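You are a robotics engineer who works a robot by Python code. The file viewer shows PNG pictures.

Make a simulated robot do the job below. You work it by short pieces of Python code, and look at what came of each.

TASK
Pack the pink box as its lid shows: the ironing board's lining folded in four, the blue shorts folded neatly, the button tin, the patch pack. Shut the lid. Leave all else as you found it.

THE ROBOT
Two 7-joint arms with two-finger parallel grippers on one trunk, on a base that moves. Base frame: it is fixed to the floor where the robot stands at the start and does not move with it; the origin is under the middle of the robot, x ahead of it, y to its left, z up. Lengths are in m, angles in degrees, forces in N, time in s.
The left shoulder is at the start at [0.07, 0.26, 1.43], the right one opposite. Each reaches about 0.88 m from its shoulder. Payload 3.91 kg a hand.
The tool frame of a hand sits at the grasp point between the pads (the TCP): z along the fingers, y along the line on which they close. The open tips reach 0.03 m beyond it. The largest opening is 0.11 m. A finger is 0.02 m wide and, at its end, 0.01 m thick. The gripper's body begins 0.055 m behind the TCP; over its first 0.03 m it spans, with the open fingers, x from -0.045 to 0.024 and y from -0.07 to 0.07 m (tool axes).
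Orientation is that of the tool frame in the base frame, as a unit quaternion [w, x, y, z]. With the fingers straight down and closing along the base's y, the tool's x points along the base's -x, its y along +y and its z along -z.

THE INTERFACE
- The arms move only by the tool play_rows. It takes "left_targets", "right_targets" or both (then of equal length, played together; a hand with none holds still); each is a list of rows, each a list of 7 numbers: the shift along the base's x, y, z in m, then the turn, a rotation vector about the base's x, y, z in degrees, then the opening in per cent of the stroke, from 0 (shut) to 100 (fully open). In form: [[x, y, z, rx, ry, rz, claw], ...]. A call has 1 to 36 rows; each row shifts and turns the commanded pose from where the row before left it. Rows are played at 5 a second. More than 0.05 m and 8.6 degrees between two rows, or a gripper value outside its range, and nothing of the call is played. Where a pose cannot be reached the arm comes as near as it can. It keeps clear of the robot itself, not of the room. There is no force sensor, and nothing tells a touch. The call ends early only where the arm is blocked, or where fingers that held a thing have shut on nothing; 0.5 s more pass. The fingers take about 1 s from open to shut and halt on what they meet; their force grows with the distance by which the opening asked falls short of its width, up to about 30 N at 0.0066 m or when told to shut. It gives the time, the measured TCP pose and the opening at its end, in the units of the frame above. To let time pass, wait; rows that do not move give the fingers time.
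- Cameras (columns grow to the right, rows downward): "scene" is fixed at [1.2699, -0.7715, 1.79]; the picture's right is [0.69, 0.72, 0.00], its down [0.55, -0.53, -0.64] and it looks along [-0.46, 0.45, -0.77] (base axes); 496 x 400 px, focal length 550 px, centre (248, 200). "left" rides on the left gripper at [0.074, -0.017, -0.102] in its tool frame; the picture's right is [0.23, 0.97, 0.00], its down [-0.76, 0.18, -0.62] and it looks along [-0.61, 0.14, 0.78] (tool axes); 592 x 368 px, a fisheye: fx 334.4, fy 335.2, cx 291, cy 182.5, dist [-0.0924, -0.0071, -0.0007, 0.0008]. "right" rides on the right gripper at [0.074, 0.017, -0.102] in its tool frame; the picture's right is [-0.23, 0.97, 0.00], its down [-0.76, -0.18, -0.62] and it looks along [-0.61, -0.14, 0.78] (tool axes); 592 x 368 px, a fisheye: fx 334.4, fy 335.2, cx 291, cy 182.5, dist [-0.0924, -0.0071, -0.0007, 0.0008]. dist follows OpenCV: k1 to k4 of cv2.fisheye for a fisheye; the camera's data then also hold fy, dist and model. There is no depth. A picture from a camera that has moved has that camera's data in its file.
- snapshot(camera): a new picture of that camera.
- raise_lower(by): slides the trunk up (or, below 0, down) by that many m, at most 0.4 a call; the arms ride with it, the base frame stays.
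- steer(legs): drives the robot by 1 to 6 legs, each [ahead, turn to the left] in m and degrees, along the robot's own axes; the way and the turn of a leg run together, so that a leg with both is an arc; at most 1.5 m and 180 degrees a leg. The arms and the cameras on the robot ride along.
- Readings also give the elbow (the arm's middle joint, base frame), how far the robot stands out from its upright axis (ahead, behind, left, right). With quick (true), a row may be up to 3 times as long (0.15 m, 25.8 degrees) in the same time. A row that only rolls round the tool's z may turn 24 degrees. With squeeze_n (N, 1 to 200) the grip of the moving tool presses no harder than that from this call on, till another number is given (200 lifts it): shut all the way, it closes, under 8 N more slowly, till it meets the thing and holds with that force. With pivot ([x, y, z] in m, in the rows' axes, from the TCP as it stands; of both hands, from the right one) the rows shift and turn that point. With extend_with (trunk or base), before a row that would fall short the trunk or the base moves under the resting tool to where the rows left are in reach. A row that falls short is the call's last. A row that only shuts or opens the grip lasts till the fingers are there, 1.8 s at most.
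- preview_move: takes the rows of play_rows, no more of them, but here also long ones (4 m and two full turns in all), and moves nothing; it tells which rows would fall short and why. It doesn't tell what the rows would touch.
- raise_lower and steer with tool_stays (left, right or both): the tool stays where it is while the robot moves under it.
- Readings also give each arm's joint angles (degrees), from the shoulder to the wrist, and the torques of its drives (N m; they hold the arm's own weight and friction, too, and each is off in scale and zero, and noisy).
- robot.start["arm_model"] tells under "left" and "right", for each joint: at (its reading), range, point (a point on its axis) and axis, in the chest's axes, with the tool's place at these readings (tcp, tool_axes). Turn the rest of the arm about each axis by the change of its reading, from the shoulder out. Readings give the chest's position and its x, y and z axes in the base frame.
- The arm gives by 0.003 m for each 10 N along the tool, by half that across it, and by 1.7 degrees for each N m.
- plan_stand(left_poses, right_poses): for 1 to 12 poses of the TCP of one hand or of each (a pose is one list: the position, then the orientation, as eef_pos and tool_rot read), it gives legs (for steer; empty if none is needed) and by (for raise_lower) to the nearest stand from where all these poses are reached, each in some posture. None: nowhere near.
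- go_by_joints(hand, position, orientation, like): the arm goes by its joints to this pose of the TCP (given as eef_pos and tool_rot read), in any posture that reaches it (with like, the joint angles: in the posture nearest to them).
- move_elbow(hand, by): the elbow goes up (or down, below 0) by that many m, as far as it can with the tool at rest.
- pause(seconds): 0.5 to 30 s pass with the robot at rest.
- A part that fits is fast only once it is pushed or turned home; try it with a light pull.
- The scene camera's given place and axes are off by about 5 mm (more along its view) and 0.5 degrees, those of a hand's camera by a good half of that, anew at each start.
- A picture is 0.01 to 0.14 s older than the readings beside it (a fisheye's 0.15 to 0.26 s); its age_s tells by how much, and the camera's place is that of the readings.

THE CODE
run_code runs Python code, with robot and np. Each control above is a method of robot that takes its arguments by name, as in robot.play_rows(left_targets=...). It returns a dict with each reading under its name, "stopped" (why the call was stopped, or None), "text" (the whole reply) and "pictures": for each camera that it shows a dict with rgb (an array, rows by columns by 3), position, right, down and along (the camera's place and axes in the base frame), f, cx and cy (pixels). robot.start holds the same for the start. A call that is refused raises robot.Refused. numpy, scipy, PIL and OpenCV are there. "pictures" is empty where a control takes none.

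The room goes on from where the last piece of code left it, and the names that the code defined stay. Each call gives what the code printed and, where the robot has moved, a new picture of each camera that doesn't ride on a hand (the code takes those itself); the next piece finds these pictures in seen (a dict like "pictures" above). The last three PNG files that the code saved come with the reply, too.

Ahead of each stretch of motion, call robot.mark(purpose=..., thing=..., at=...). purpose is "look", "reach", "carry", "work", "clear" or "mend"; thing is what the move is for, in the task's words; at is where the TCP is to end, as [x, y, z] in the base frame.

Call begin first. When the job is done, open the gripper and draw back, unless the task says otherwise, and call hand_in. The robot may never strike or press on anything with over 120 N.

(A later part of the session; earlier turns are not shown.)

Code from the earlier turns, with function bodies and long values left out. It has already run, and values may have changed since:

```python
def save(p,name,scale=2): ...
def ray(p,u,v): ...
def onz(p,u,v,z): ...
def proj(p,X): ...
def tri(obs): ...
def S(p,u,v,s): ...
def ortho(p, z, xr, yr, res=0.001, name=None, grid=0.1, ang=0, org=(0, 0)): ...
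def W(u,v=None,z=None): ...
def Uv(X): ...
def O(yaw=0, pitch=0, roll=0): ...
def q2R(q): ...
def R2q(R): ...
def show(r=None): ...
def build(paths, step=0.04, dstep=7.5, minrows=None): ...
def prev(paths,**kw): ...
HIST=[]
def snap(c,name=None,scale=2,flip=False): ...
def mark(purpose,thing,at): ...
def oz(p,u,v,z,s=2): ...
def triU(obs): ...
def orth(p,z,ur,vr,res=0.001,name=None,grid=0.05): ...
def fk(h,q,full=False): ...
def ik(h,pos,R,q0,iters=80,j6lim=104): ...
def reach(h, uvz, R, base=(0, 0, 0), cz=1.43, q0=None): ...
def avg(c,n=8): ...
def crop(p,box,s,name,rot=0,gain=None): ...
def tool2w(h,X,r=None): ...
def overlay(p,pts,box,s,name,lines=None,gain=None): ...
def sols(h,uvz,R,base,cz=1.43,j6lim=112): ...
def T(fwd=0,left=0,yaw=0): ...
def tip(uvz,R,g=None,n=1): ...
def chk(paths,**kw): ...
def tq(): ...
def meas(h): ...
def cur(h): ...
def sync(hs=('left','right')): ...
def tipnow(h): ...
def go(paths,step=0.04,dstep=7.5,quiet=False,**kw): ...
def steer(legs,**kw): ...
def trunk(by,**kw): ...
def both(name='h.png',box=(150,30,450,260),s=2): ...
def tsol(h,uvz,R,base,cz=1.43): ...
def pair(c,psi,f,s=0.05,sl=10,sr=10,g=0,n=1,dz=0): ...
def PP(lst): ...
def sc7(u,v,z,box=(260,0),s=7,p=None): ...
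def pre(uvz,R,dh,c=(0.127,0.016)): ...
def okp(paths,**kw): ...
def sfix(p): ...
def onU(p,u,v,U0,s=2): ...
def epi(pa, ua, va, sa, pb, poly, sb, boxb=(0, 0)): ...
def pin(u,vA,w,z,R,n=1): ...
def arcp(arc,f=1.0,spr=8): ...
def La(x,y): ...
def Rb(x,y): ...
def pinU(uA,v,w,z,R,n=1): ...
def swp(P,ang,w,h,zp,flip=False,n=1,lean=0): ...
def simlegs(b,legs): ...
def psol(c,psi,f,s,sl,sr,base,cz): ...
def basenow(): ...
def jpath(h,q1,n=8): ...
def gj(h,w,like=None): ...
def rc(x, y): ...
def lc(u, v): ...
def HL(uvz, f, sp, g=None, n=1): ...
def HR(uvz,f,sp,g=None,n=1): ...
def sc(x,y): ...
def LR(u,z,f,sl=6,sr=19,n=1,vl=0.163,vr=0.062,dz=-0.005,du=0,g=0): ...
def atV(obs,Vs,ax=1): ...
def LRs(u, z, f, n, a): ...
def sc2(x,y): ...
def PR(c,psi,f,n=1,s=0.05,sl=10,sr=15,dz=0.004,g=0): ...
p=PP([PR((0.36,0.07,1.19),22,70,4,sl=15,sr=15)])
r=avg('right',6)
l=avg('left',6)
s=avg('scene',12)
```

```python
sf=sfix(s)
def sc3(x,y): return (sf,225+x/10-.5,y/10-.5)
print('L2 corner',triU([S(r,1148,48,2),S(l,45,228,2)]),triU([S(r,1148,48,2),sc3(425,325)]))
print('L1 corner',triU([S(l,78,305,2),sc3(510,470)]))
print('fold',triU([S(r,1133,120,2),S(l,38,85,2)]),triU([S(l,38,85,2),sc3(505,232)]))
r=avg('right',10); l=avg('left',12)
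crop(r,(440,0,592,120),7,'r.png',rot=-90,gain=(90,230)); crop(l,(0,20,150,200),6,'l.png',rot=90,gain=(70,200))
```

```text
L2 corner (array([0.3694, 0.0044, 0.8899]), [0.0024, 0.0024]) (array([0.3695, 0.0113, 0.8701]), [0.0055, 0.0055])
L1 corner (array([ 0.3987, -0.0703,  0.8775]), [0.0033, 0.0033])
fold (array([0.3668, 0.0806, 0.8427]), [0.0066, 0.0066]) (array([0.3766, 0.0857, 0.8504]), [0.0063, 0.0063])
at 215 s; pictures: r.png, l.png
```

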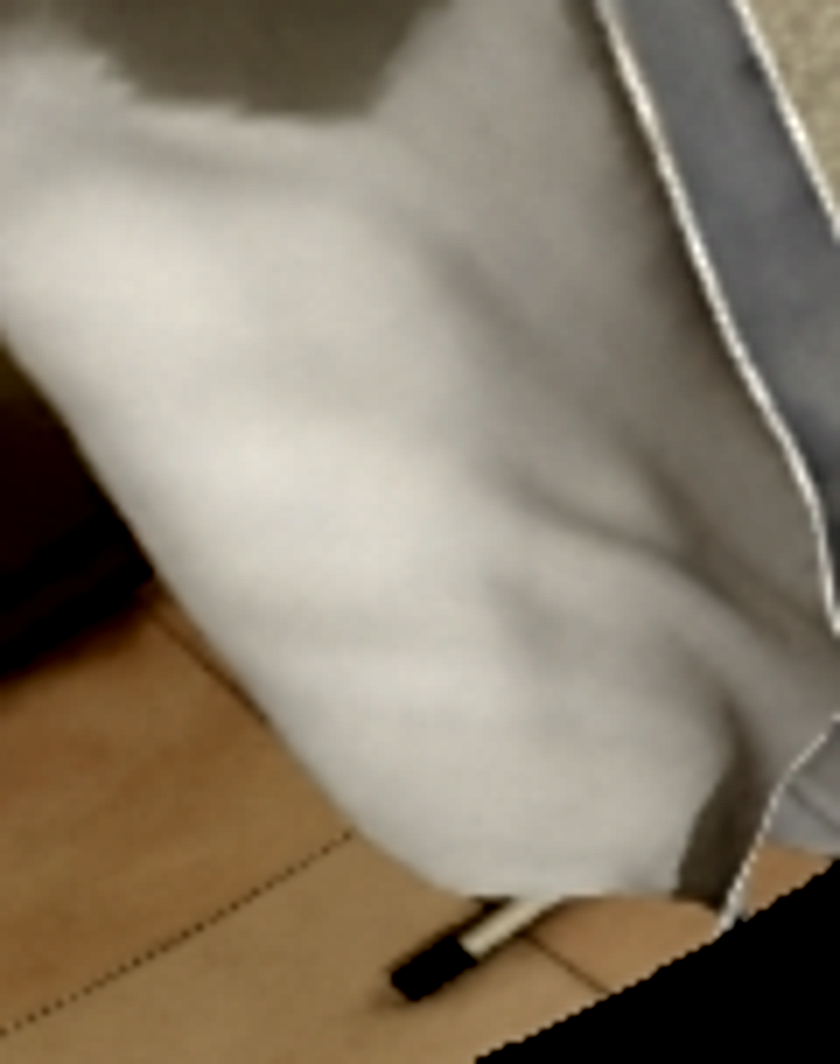

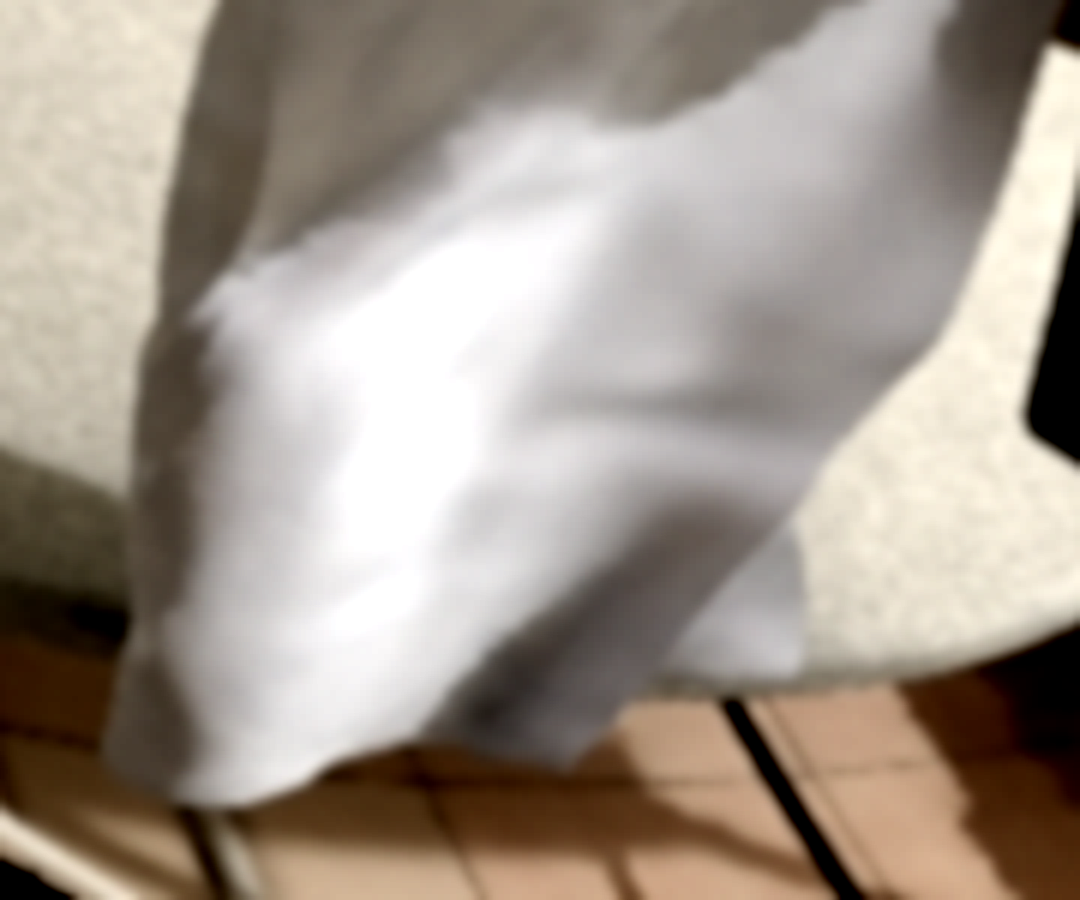

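```python
print(len(HIST)); 
for i,(c,p_) in enumerate(HIST[:60]):
    if c!='scene': print(i,c,np.round(Uv(p_['position']),2),np.round(Uv(p_['along']),2))
```

```text
197
0 right [ 0.17 -0.65  1.21] [ 0.99 -0.09 -0.1 ]
1 left [ 0.33 -0.08  1.12] [ 0.78 -0.46 -0.43]
3 right [ 0.17 -0.65  1.21] [ 0.99 -0.09 -0.1 ]
5 left [0.3  0.17 1.12] [ 0.88  0.19 -0.44]
6 right [ 0.57 -0.36  1.21] [ 0.78  0.61 -0.1 ]
8 left [0.4  0.22 1.12] [ 0.86  0.28 -0.43]
9 left [0.71 0.4  1.05] [ 0.14 -0.61 -0.78]
10 right [ 0.71 -0.07  1.05] [ 0.15  0.6  -0.78]
11 left [0.7  0.4  1.01] [ 0.15 -0.6  -0.78]
12 right [ 0.7  -0.07  1.01] [ 0.15  0.6  -0.78]
13 left [0.7  0.4  1.01] [ 0.15 -0.6  -0.78]
14 right [ 0.7  -0.07  1.01] [ 0.14  0.61 -0.78]
15 left [0.36 0.42 0.99] [ 0.62 -0.6  -0.51]
16 right [ 0.38 -0.09  0.97] [ 0.49  0.79 -0.37]
18 left [0.34 0.42 1.07] [ 0.52 -0.61 -0.61]
19 right [ 0.36 -0.13  1.03] [ 0.42  0.84 -0.35]
21 left [0.34 0.42 1.07] [ 0.52 -0.61 -0.61]
22 right [ 0.36 -0.13  1.03] [ 0.42  0.84 -0.35]
23 left [0.65 0.02 1.03] [-0.66 -0.14 -0.74]
24 right [0.36 0.02 1.01] [ 0.81 -0.14 -0.57]
25 left [0.65 0.02 1.03] [-0.66 -0.15 -0.74]
26 right [0.36 0.03 0.99] [ 0.81 -0.14 -0.57]
27 left [0.65 0.02 1.01] [-0.65 -0.14 -0.74]
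28 right [0.36 0.03 0.99] [ 0.81 -0.14 -0.56]
29 left [0.62 0.12 1.1 ] [-0.34 -0.64 -0.69]
30 right [ 0.39 -0.08  1.07] [ 0.84  0.35 -0.42]
33 left [0.72 0.13 1.02] [-0.34 -0.64 -0.69]
34 right [ 0.48 -0.06  1.02] [ 0.84  0.35 -0.42]
37 left [0.31 0.27 1.07] [ 0.79  0.14 -0.6 ]
38 right [0.63 0.2  1.08] [-0.55  0.46 -0.7 ]
40 left [0.37 0.25 1.01] [ 0.62  0.14 -0.77]
41 right [0.65 0.27 0.99] [-0.78  0.14 -0.62]
42 left [0.38 0.26 1.01] [ 0.62  0.14 -0.77]
43 left [0.33 0.29 1.  ] [ 0.82  0.14 -0.56]
44 left [0.34 0.32 0.99] [ 0.82  0.13 -0.56]
45 left [0.38 0.29 1.01] [ 0.62  0.13 -0.77]
46 right [0.65 0.27 0.99] [-0.78  0.14 -0.62]
47 left [0.36 0.34 1.09] [ 0.81 -0.08 -0.58]
48 right [0.62 0.2  1.09] [-0.51  0.63 -0.58]
49 left [0.39 0.49 1.31] [ 0.99 -0.08 -0.08]
50 right [0.6  0.28 1.31] [-0.07  0.99 -0.09]
52 left [ 0.23 -0.51  1.31] [-0.81 -0.58 -0.08]
53 right [-0.06 -0.49  1.31] [ 0.7  -0.71 -0.08]
55 left [0.63 0.21 1.31] [ 0.71 -0.7  -0.08]
56 right [ 0.66 -0.09  1.31] [ 0.58  0.81 -0.08]
58 left [0.37 0.2  1.  ] [ 0.36 -0.76 -0.55]
59 right [ 0.37 -0.1   1.  ] [ 0.36  0.76 -0.55]
at 215 s; pictures: none, as the robot has not moved
```

```python
orth(HIST[8][1],0.882,(0.35,0.85),(-0.15,0.5),0.0008,'o.png'); save(HIST[5][1],'l.png',2)
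```

```text
at 215 s; pictures: o.png, l.png
```

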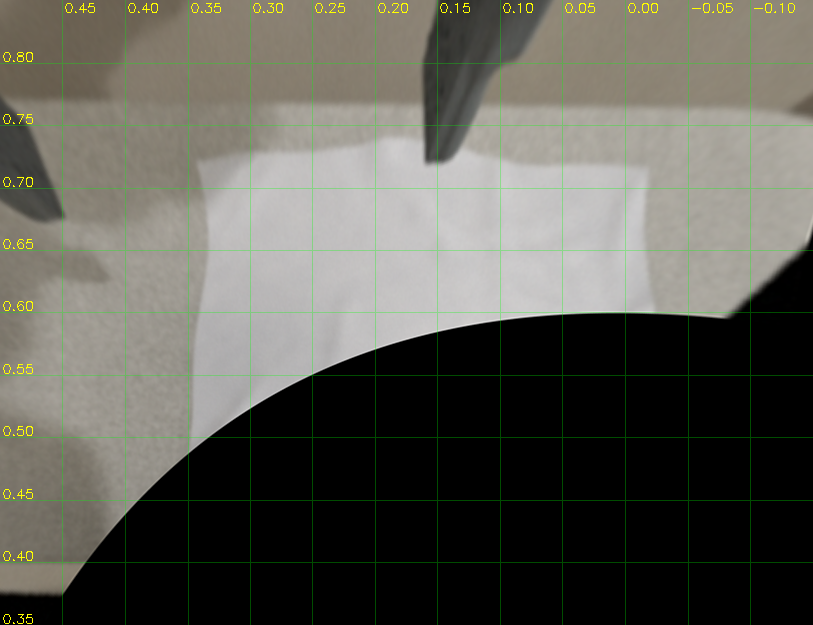

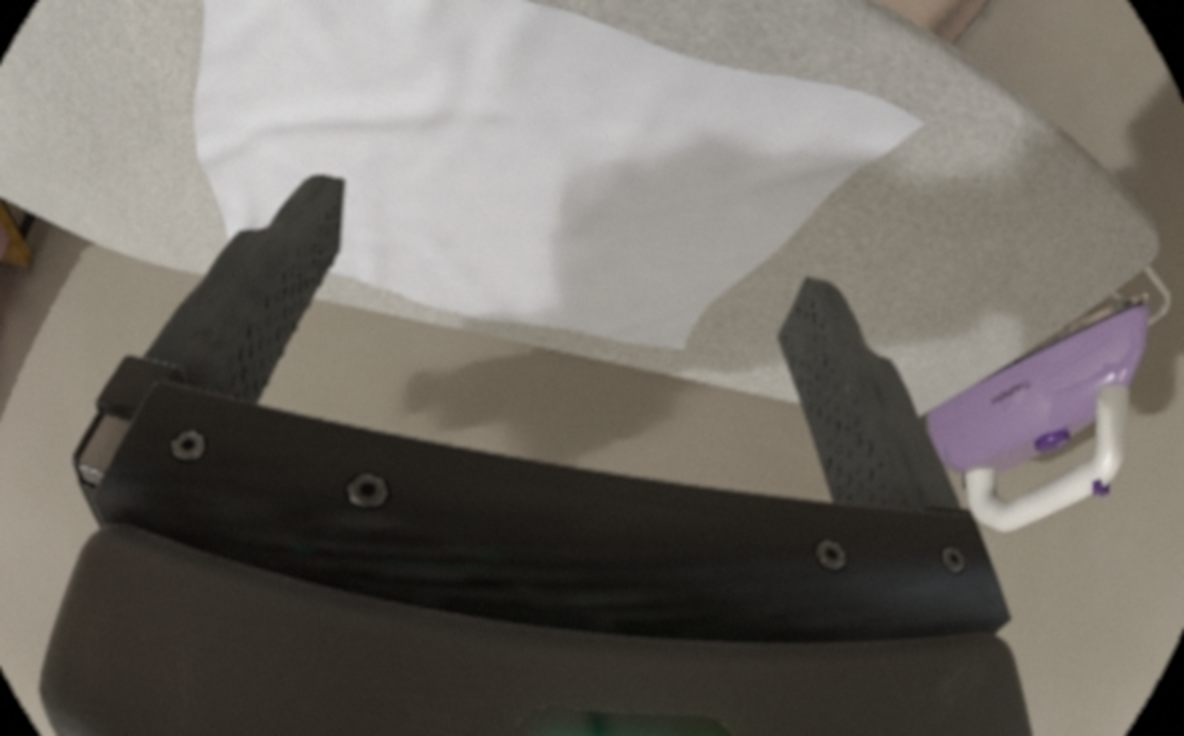

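```python
mark('work','lining',(0.44,0.16,1.16))
p=PP([PR((0.345,0.10,1.19),22,72,2,sl=15,sr=15,dz=0.008),PR((0.345,0.16,1.165),22,72,4,sl=15,sr=15,dz=0.011),PR((0.35,0.16,1.163),22,72,3,sl=15,sr=15,dz=0.011),PR((0.40,0.16,1.163),18,72,3,sl=15,sr=15,dz=0.011),PR((0.46,0.16,1.155),8,72,4,sl=12,sr=18,dz=0.011)])
if chk(p):
    go(p)
    r=avg('right',6); save(r,'r.png',2); l=avg('left',6); save(l,'l.png',2); s=avg('scene',12); crop(s,(225,0,335,60),10,'s.png',gain=(40,220))
```

```text
16 rows: every row is in reach
t 218.4 stopped None base [-0.1504 -0.0833] 27.9 chest z 1.429
  left UVz [0.4245 0.2118 1.1753] ypr [-93.1   3.9  72.4] w 0.0022 j [38.4, 14.6, -51.3, 99.4, -6.3, -45.3, -43.4] elb [-0.0228  0.3615  1.15  ]
  right UVz [0.4411 0.0972 1.1532] ypr [115.1   5.4 -72.9] w 0.0033 j [15.4, -2.3, -36.4, 110.0, 50.8, -46.8, -105.7] elb [ 0.1295 -0.1902  1.072 ]
  tips [0.4531 0.2096 1.1663] [0.4667 0.1102 1.1444] meas-cmd [array([-0. , -0. ,  0.2]), array([-0.3, -0.3,  0.4])]
at 219 s; pictures: scene, r.png, l.png, s.png
```

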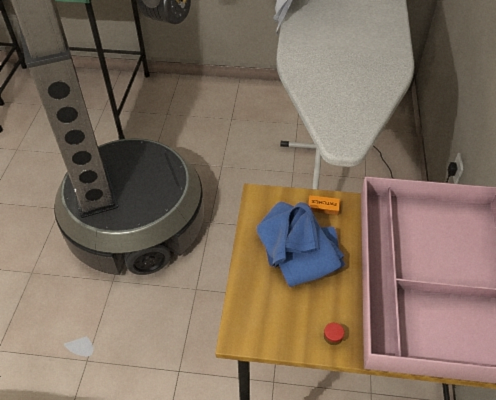

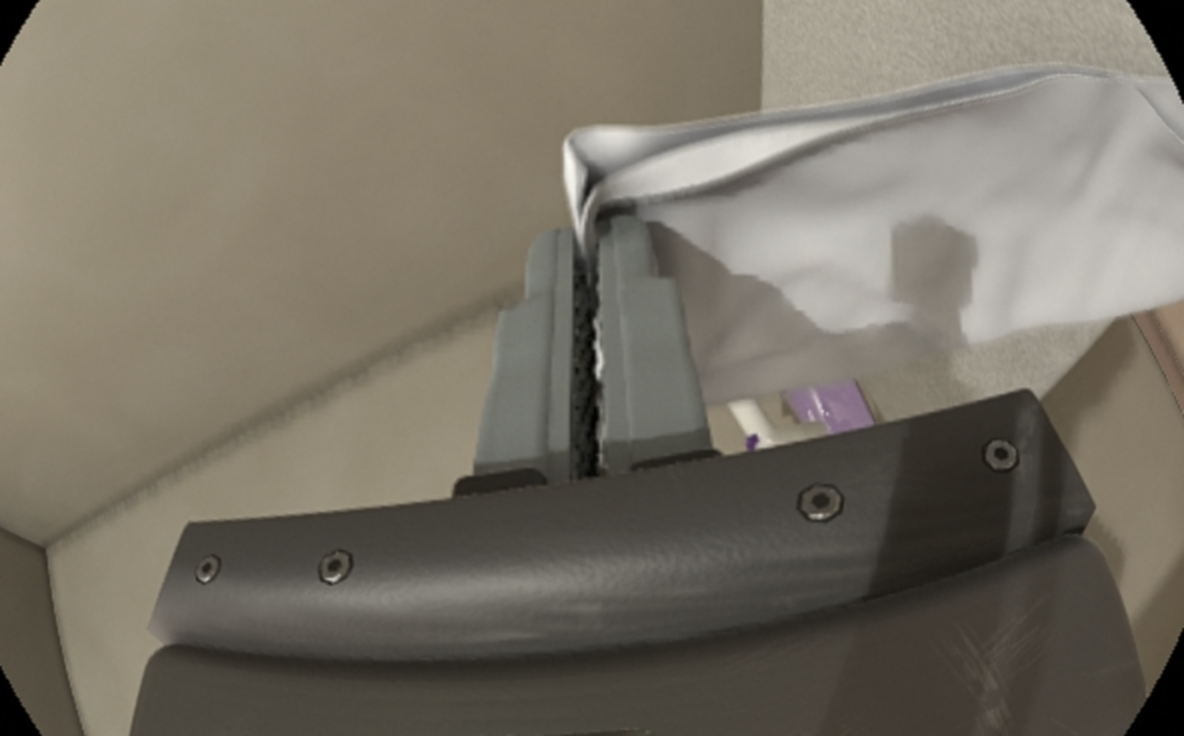

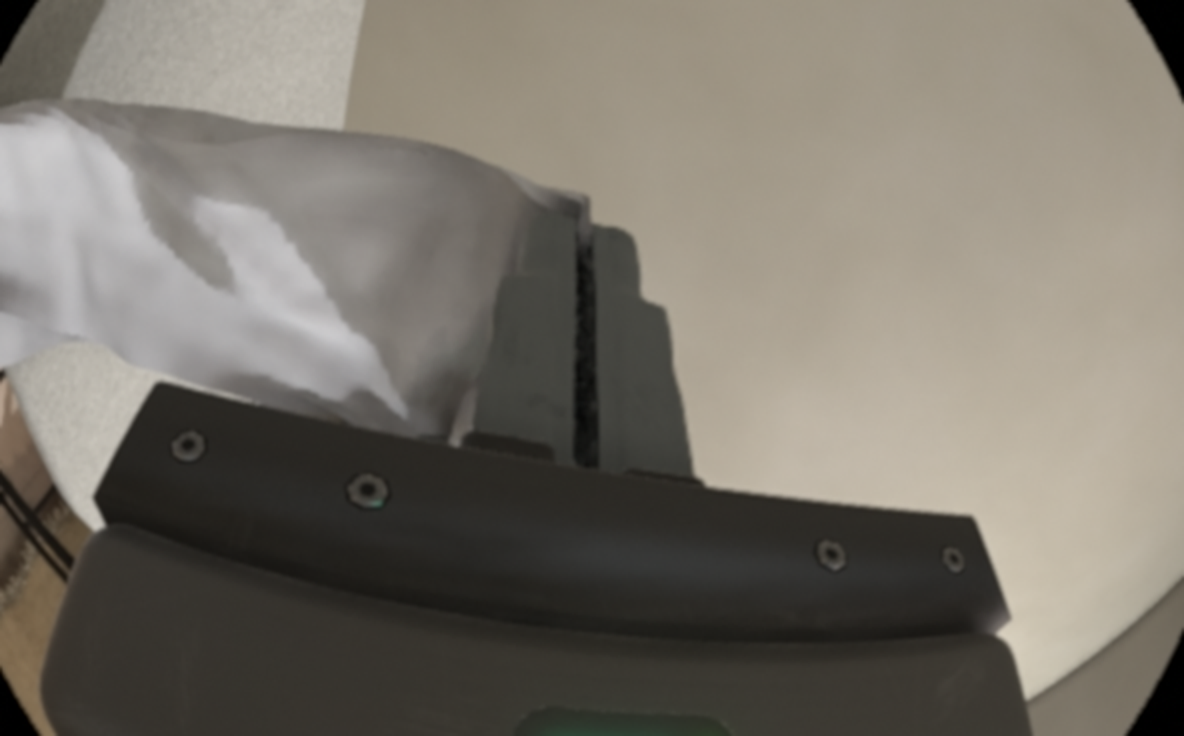

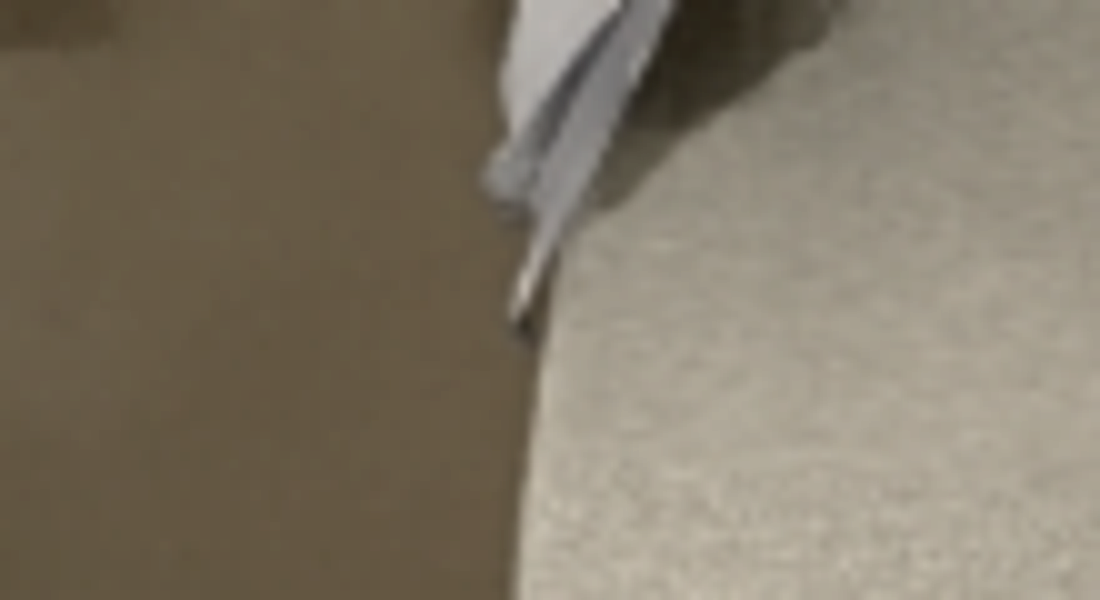

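```python
mark('work','lining',(0.44,0.07,1.15))
p=PP([PR((0.465,0.07,1.145),8,72,7,sl=12,sr=18,dz=0.004)])
if chk(p):
    go(p)
    r=avg('right',6); save(r,'r.png',2); l=avg('left',6); save(l,'l.png',2); s=avg('scene',12); crop(s,(225,0,335,60),10,'s.png',gain=(40,220))
```

```text
7 rows: every row is in reach
t 221.7 stopped None base [-0.1504 -0.0833] 27.9 chest z 1.429
  left UVz [0.43   0.1212 1.1591] ypr [-93.1   3.5  72.2] w 0.0022 j [37.1, 5.4, -61.5, 96.5, 11.7, -49.2, -55.3] elb [0.002 0.302 1.136]
  right UVz [0.4462 0.0072 1.1506] ypr [115.1   5.4 -72.9] w 0.0033 j [8.9, 10.0, -31.9, 121.7, 43.4, -52.0, -97.1] elb [ 0.1325 -0.2822  1.062 ]
  tips [0.4585 0.1191 1.15  ] [0.4718 0.0202 1.1418] meas-cmd [array([ 0.5, -0.6,  1. ]), array([-0.2, -0.3,  0.8])]
at 222 s; pictures: scene, r.png, l.png, s.png
```

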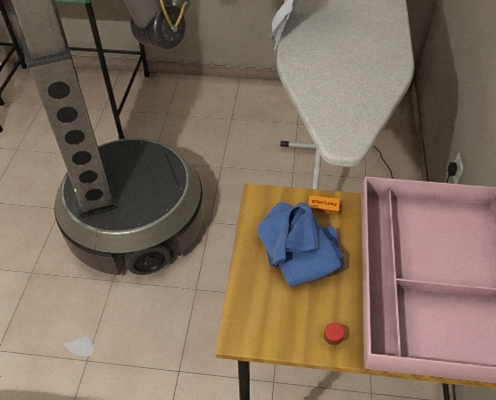

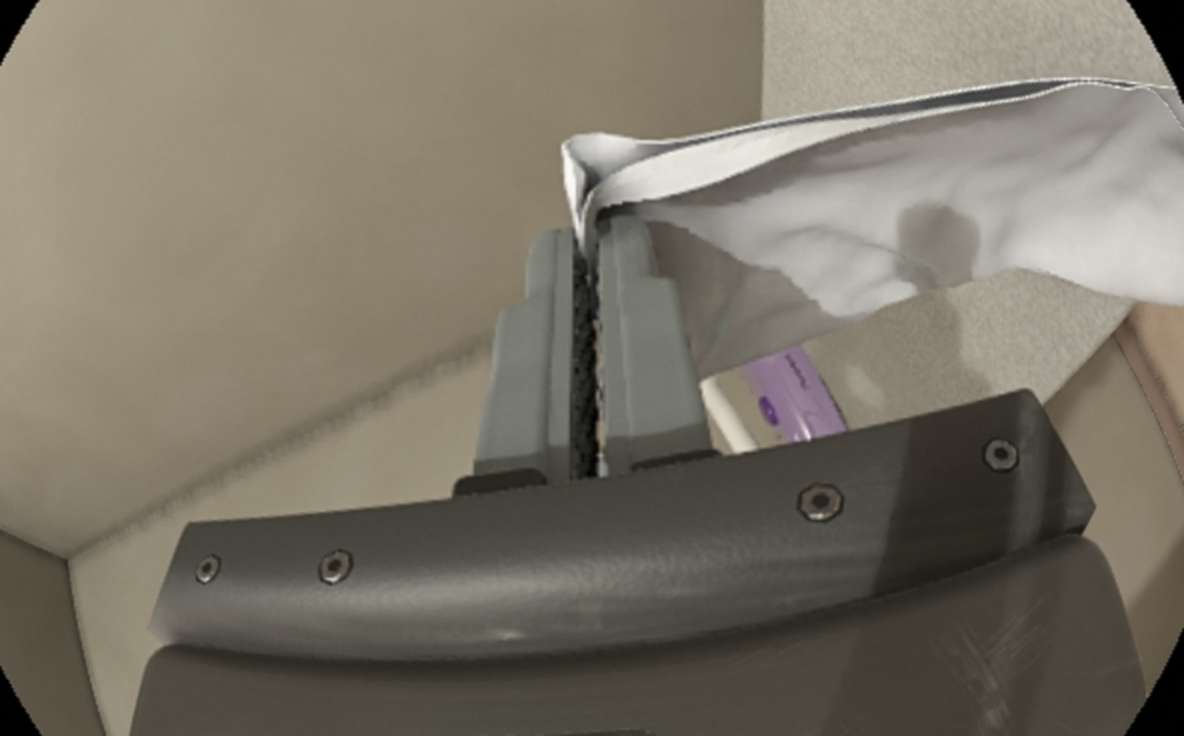

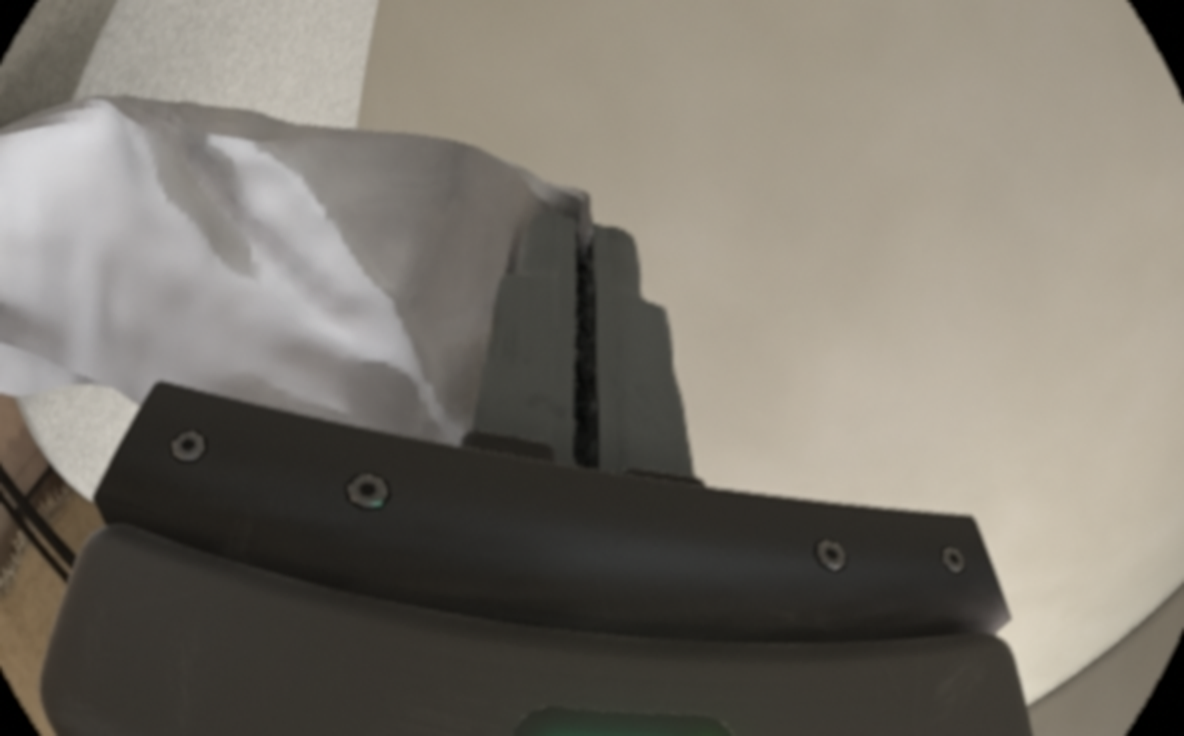

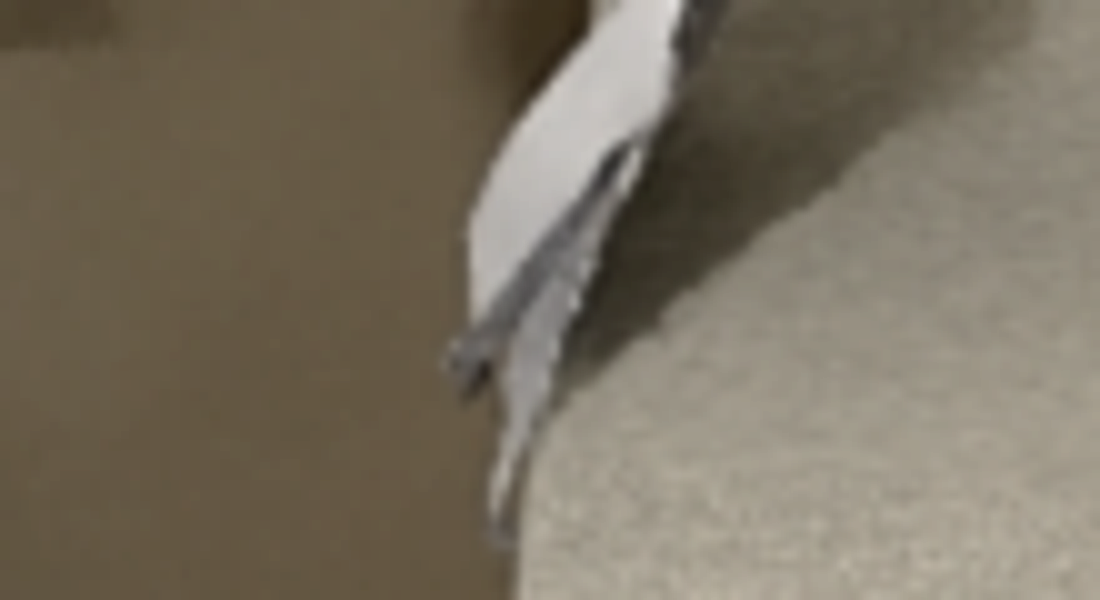

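```python
mark('work','lining',(0.47,0.11,1.15))
p=PP([PR((0.49,0.11,1.145),5,80,4,sl=11,sr=19,dz=0.012)])
if chk(p): go(p,quiet=True)
trunk(-0.09,tool_stays='both')
p=PP([PR((0.545,0.11,1.075),3,82,4,sl=9,sr=19,dz=0.012),PR((0.586,0.11,1.010),3,80,4,sl=9,sr=19,dz=0.012)])
mark('work','lining',(0.557,0.11,1.015))
if chk(p):
    go(p)
    r=avg('right',6); save(r,'r.png',2); l=avg('left',6); save(l,'l.png',2); s=avg('scene',12); crop(s,(250,0,360,75),10,'s.png',gain=(40,220))
```

```text
4 rows: every row is in reach
t 224.8 stopped None base [-0.1504 -0.0833] 27.9 chest z 1.3389
  left UVz [0.457  0.1622 1.1637] ypr [-95.7   1.9  80. ] w 0.0022 j [45.1, 8.3, -54.6, 98.5, -0.2, -46.6, -47.7] elb [0.0268 0.3399 1.085 ]
  right UVz [0.468  0.0479 1.1391] ypr [114.    3.3 -80.4] w 0.0033 j [18.5, 1.6, -32.7, 119.8, 52.7, -50.0, -112.6] elb [ 0.16   -0.2051  0.988 ]
8 rows: every row is in reach
t 226.9 stopped None base [-0.1503 -0.0833] 27.9 chest z 1.3394
  left UVz [0.5542 0.1629 1.0262] ypr [-95.9   1.4  80.5] w 0.0022 j [46.7, -4.5, -59.3, 54.5, 7.5, -13.5, -51.1] elb [0.0701 0.2652 1.094 ]
  right UVz [0.5613 0.0484 1.0021] ypr [111.7   3.  -80.6] w 0.0033 j [19.3, 9.1, -29.8, 88.7, 30.7, -28.1, -78.0] elb [ 0.1882 -0.2478  0.994 ]
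  tips [0.5836 0.1598 1.0212] [0.5887 0.0596 0.9972] meas-cmd [array([ 0.2, -0.2, -0.9]), array([ 0.1, -0.4, -0.8])]
at 227 s; pictures: scene, r.png, l.png, s.png
```

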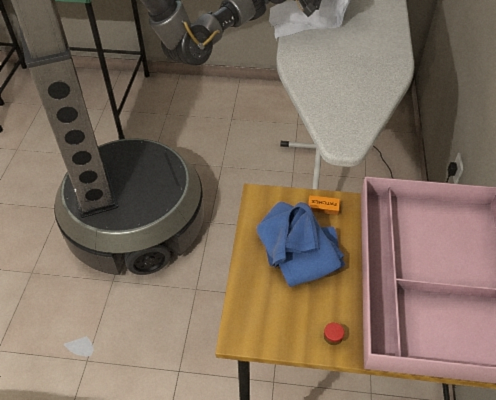

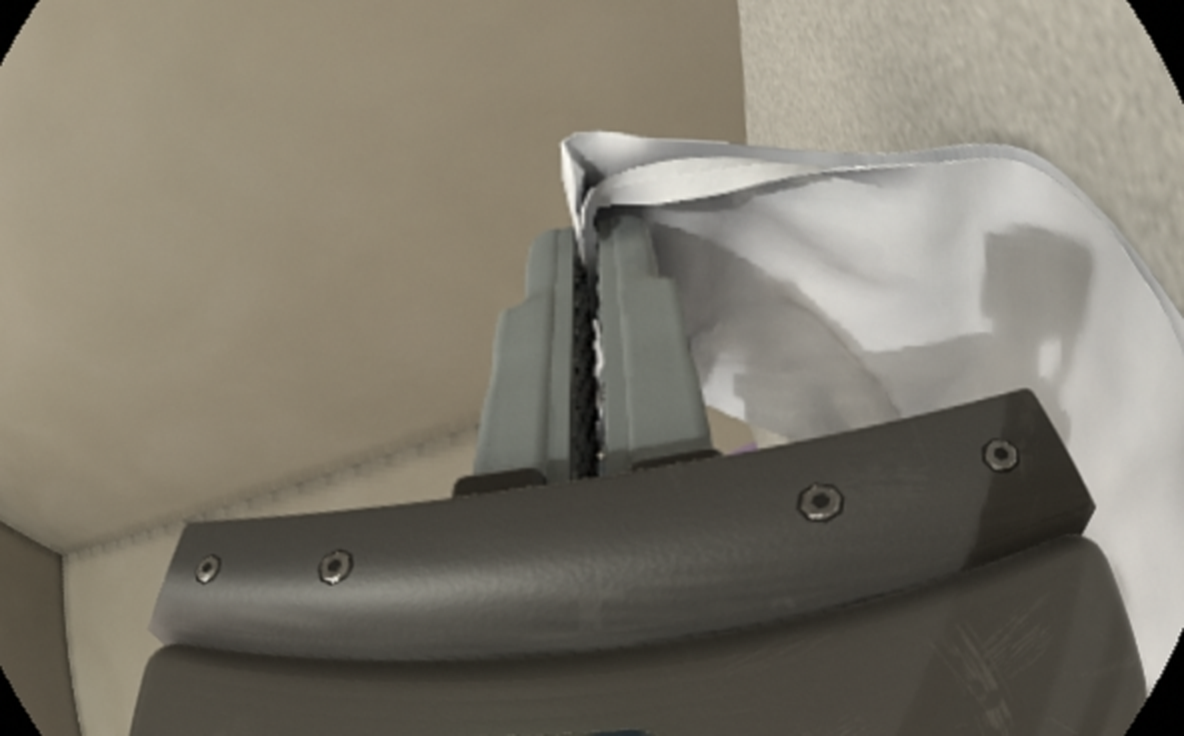

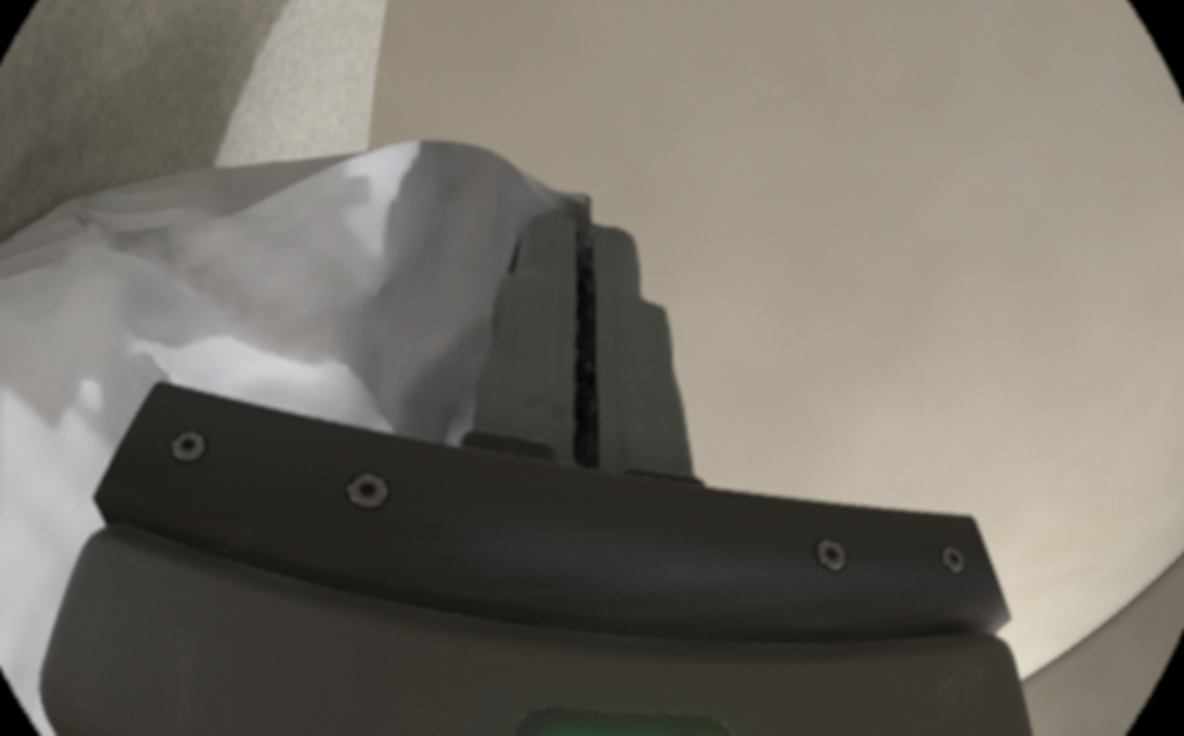

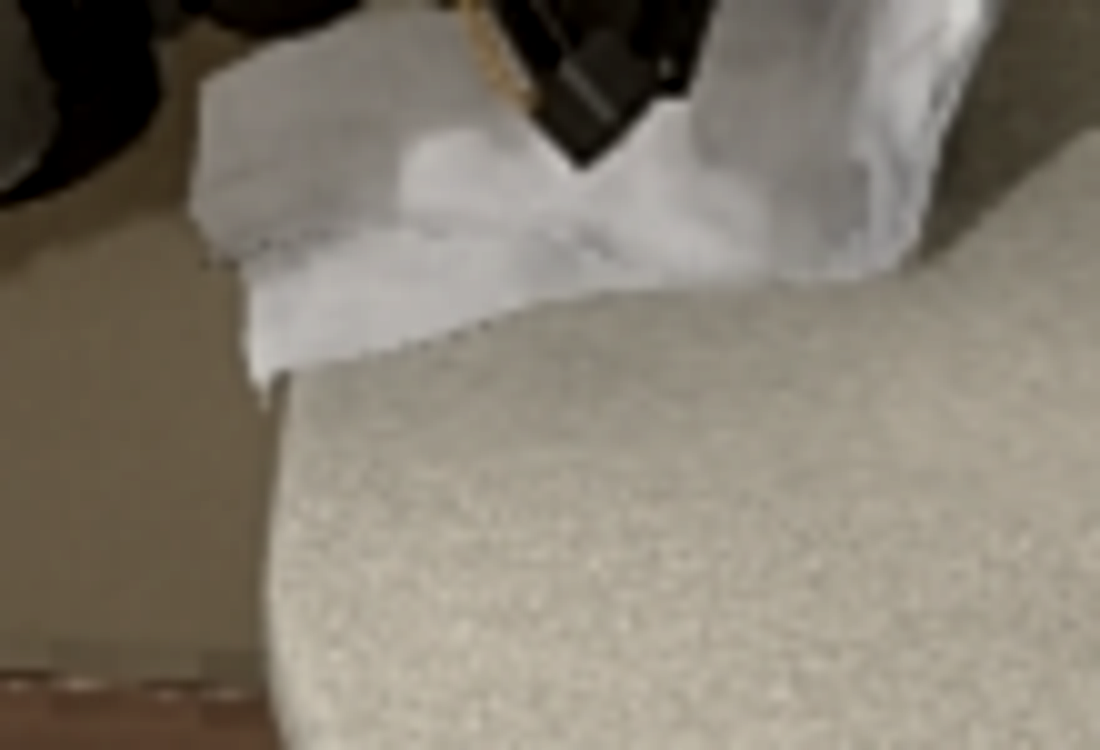

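```python
mark('work','lining',(0.39,0.11,0.96))
p={'left':[HL((0.525,0.158,1.005),80,7,0,3),HL((0.465,0.156,0.982),75,6,0,3),HL((0.42,0.154,0.955),70,6,0,3)],
   'right':[HR((0.535,0.058,0.985),80,21,0,3),HR((0.48,0.056,0.968),75,22,0,3),HR((0.435,0.054,0.948),70,22,0,3)]}
if chk(p): go(p)
r=avg('right',6); save(r,'r.png',2); l=avg('left',6); save(l,'l.png',2); s=avg('scene',12); crop(s,(250,0,360,75),10,'s.png',gain=(40,250))
```

```text
9 rows: every row is in reach
t 229.7 stopped None base [-0.1504 -0.0833] 27.9 chest z 1.3394
  left UVz [0.3917 0.1578 0.9651] ypr [-95.5   2.2  70.5] w 0.0022 j [29.7, 12.8, -62.8, 92.1, 10.7, -35.0, -55.4] elb [-0.0592  0.3254  1.02  ]
  right UVz [0.4078 0.0432 0.9576] ypr [110.8   7.3 -71.4] w 0.0033 j [2.5, 3.1, -36.5, 106.5, 45.7, -33.3, -91.8] elb [ 0.0723 -0.2609  0.962 ]
  tips [0.4198 0.1547 0.9551] [0.434  0.0544 0.9481] meas-cmd [array([-0.3,  0.7, -0.1]), array([-1.1,  0.4,  0.1])]
at 230 s; pictures: scene, r.png, l.png, s.png
```

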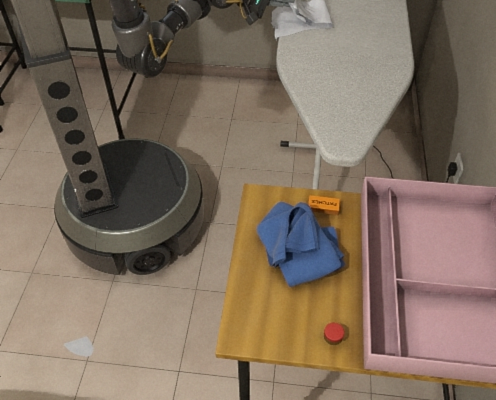

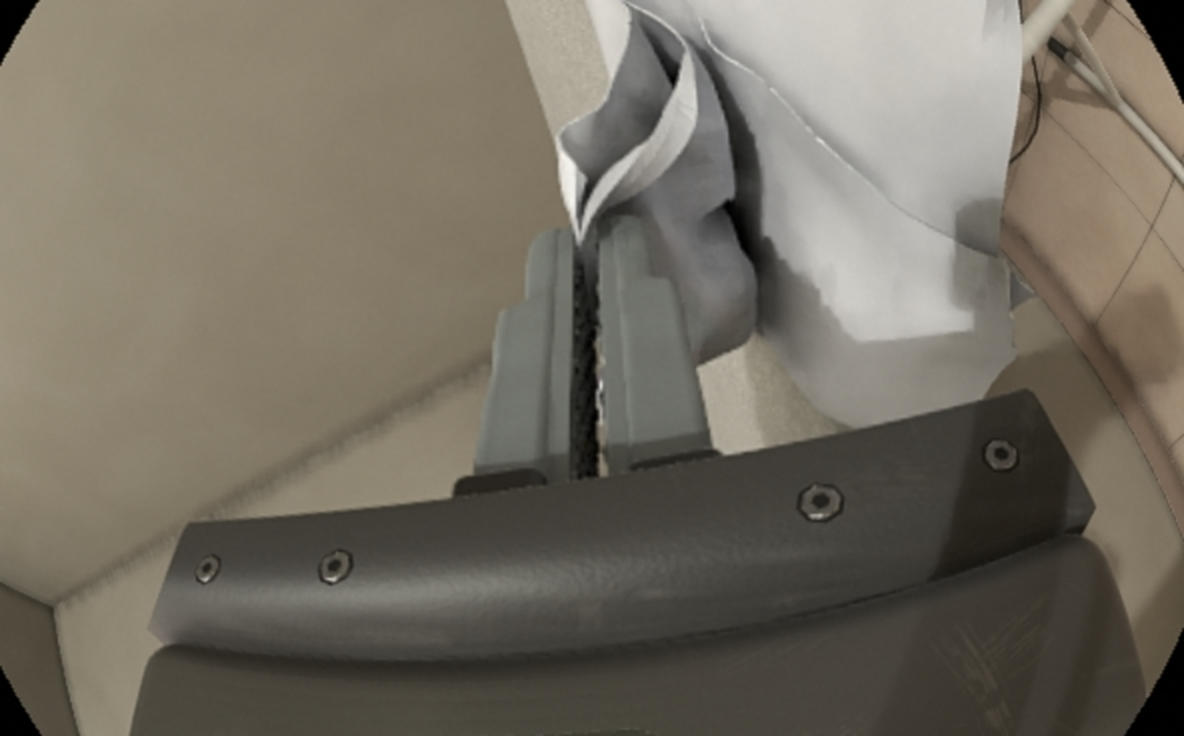

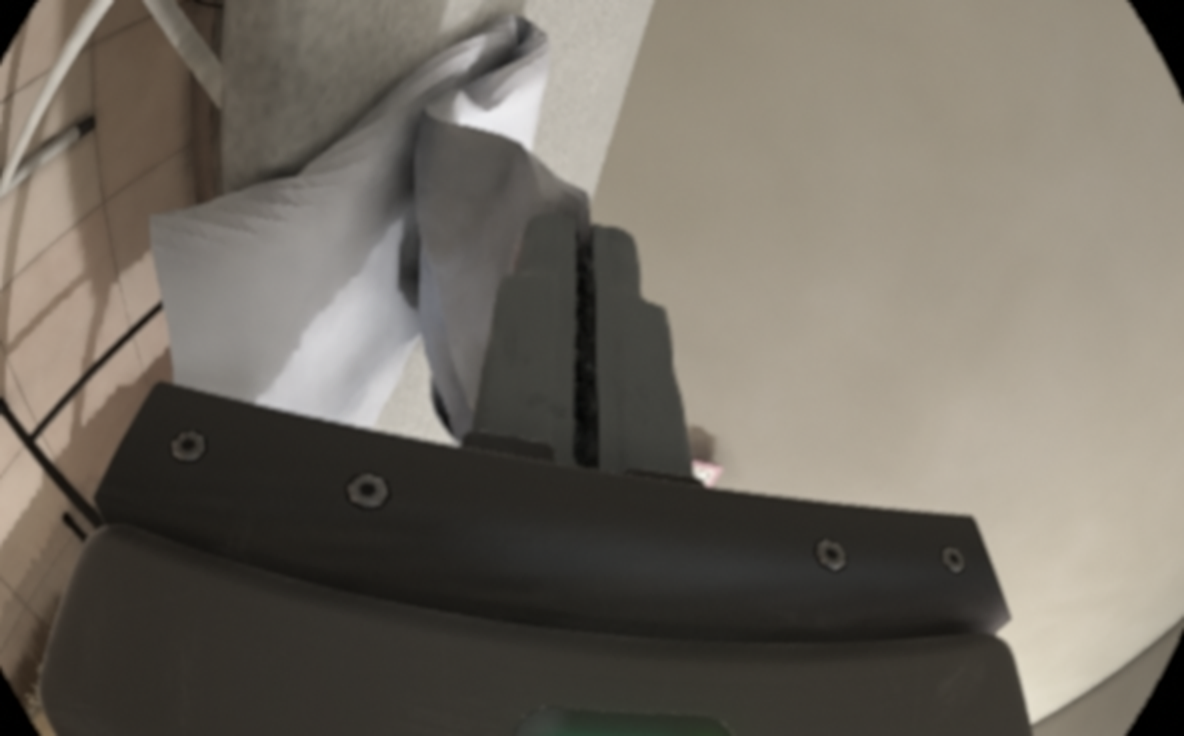

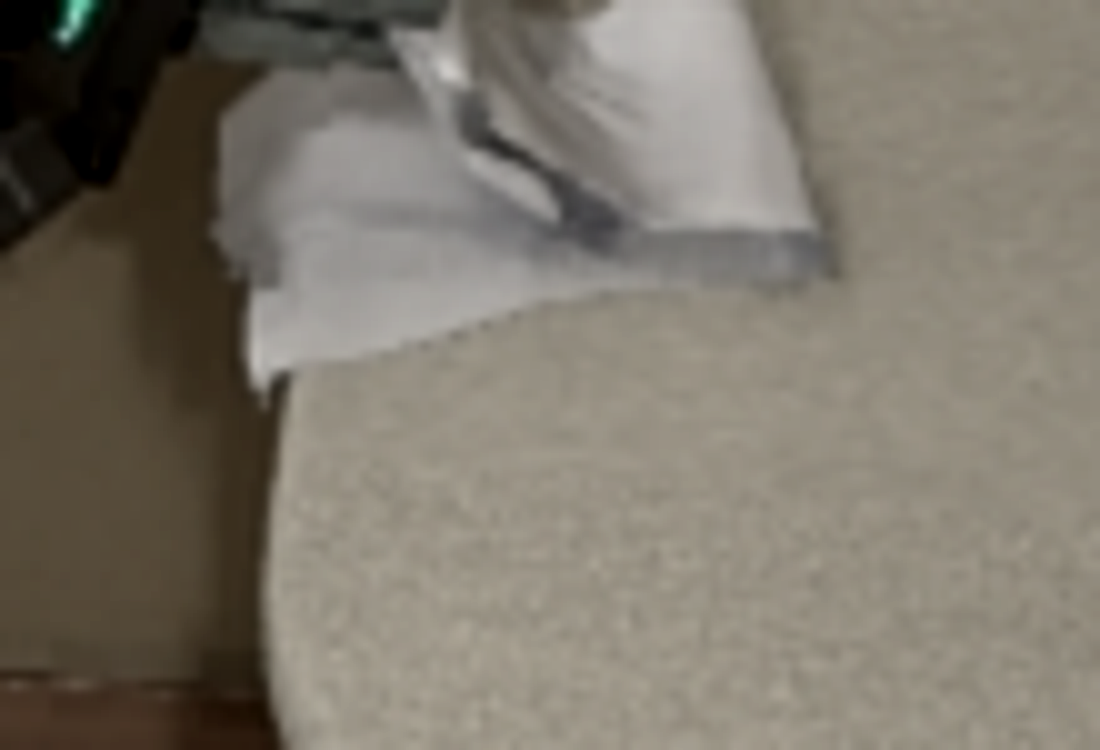

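```python
sf=sfix(s)
print('L2 corner',triU([S(r,1030,293,2),sc2(232,275)]))
print('L2 edge@end',triU([S(r,997,257,2),sc2(280,278)]))
print('fold corner',atV(S(l,153,215,2),(0.865,0.875,0.885),2))
print('fold edge',[np.round(oz(l,u,v,0.885),3) for u,v in [(225,192),(300,172),(370,110),(420,65),(500,17)]])
print('L2 edge',[np.round(oz(r,u,v,0.884),3) for u,v in [(930,228),(880,195),(820,140),(765,82),(705,35)]])
print('L1 corner',atV(sc2(265,405),(0.865,0.875),2),'L1 edge',[atV(sc2(*q),(0.881,),2) for q in[(300,368),(420,345),(550,300),(780,290)]],'spine',atV(sc2(832,262),(0.885,),2),atV(sc2(745,10),(0.888,),2))
print('end edge',[np.round(oz(r,u,v,0.878),3) for u,v in [(1020,20),(1005,150),(1000,250),(1012,350),(985,395)]])
```

```text
L2 corner (array([0.3763, 0.07  , 0.8474]), [0.001, 0.001])
L2 edge@end (array([0.391 , 0.0727, 0.8459]), [0.0008, 0.0008])
fold corner [[0.37, 0.161, 0.865], [0.364, 0.168, 0.875], [0.357, 0.175, 0.885]]
fold edge [array([0.378, 0.169, 0.885]), array([0.404, 0.161, 0.885]), array([0.433, 0.167, 0.885]), array([0.457, 0.174, 0.885]), array([0.506, 0.18 , 0.885])]
L2 edge [array([0.391, 0.039, 0.884]), array([0.407, 0.044, 0.884]), array([0.43 , 0.045, 0.884]), array([0.453, 0.042, 0.884]), array([0.482, 0.042, 0.884])]
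L1 corner [[0.394, -0.022, 0.865], [0.394, -0.037, 0.875]] L1 edge [[[0.403, -0.026, 0.881]], [[0.437, -0.011, 0.881]], [[0.474, 0.016, 0.881]], [[0.54, 0.029, 0.881]]] spine [[0.555, 0.039, 0.885]] [[0.526, 0.171, 0.888]]
end edge [array([ 0.386, -0.017,  0.878]), array([0.383, 0.011, 0.878]), array([0.376, 0.033, 0.878]), array([0.363, 0.052, 0.878]), array([0.363, 0.073, 0.878])]
at 230 s; pictures: none, as the robot has not moved
```

```python
mark('work','lining',(0.395,0.02,0.906))
p={'left':[HL((0.405,0.155,0.92),65,10,0,3),HL((0.403,0.155,0.912),62,10,0,2),HL((0.403,0.135,0.912),62,10,0,4)],
   'right':[HR((0.42,0.058,0.905),62,16,0,3),HR((0.42,0.058,0.891),60,16,0,2),HR((0.418,0.028,0.891),60,16,0,4)]}
if chk(p): 
    go(p)
    r=avg('right',6); save(r,'r.png',2); l=avg('left',6); save(l,'l.png',2); s=avg('scene',12); crop(s,(250,0,360,75),10,'s.png',gain=(40,250))
```

```text
9 rows: every row is in reach
t 232.0 stopped None base [-0.1503 -0.0833] 27.9 chest z 1.3394
  left UVz [0.3771 0.1392 0.9252] ypr [-98.9   4.5  62.4] w 0.0022 j [29.5, 12.7, -62.4, 90.3, 0.1, -37.1, -48.5] elb [-0.0598  0.3246  1.02  ]
  right UVz [0.3908 0.0217 0.9068] ypr [104.    8.  -61.1] w 0.0033 j [-0.3, -0.2, -34.0, 104.0, 50.1, -37.9, -93.2] elb [ 0.0471 -0.2505  0.961 ]
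  tips [0.4031 0.134  0.9113] [0.4158 0.03   0.8924] meas-cmd [array([ 0.1, -1. , -0.7]), array([-2.2,  1.9,  1.4])]
at 232 s; pictures: scene, r.png, l.png, s.png
```

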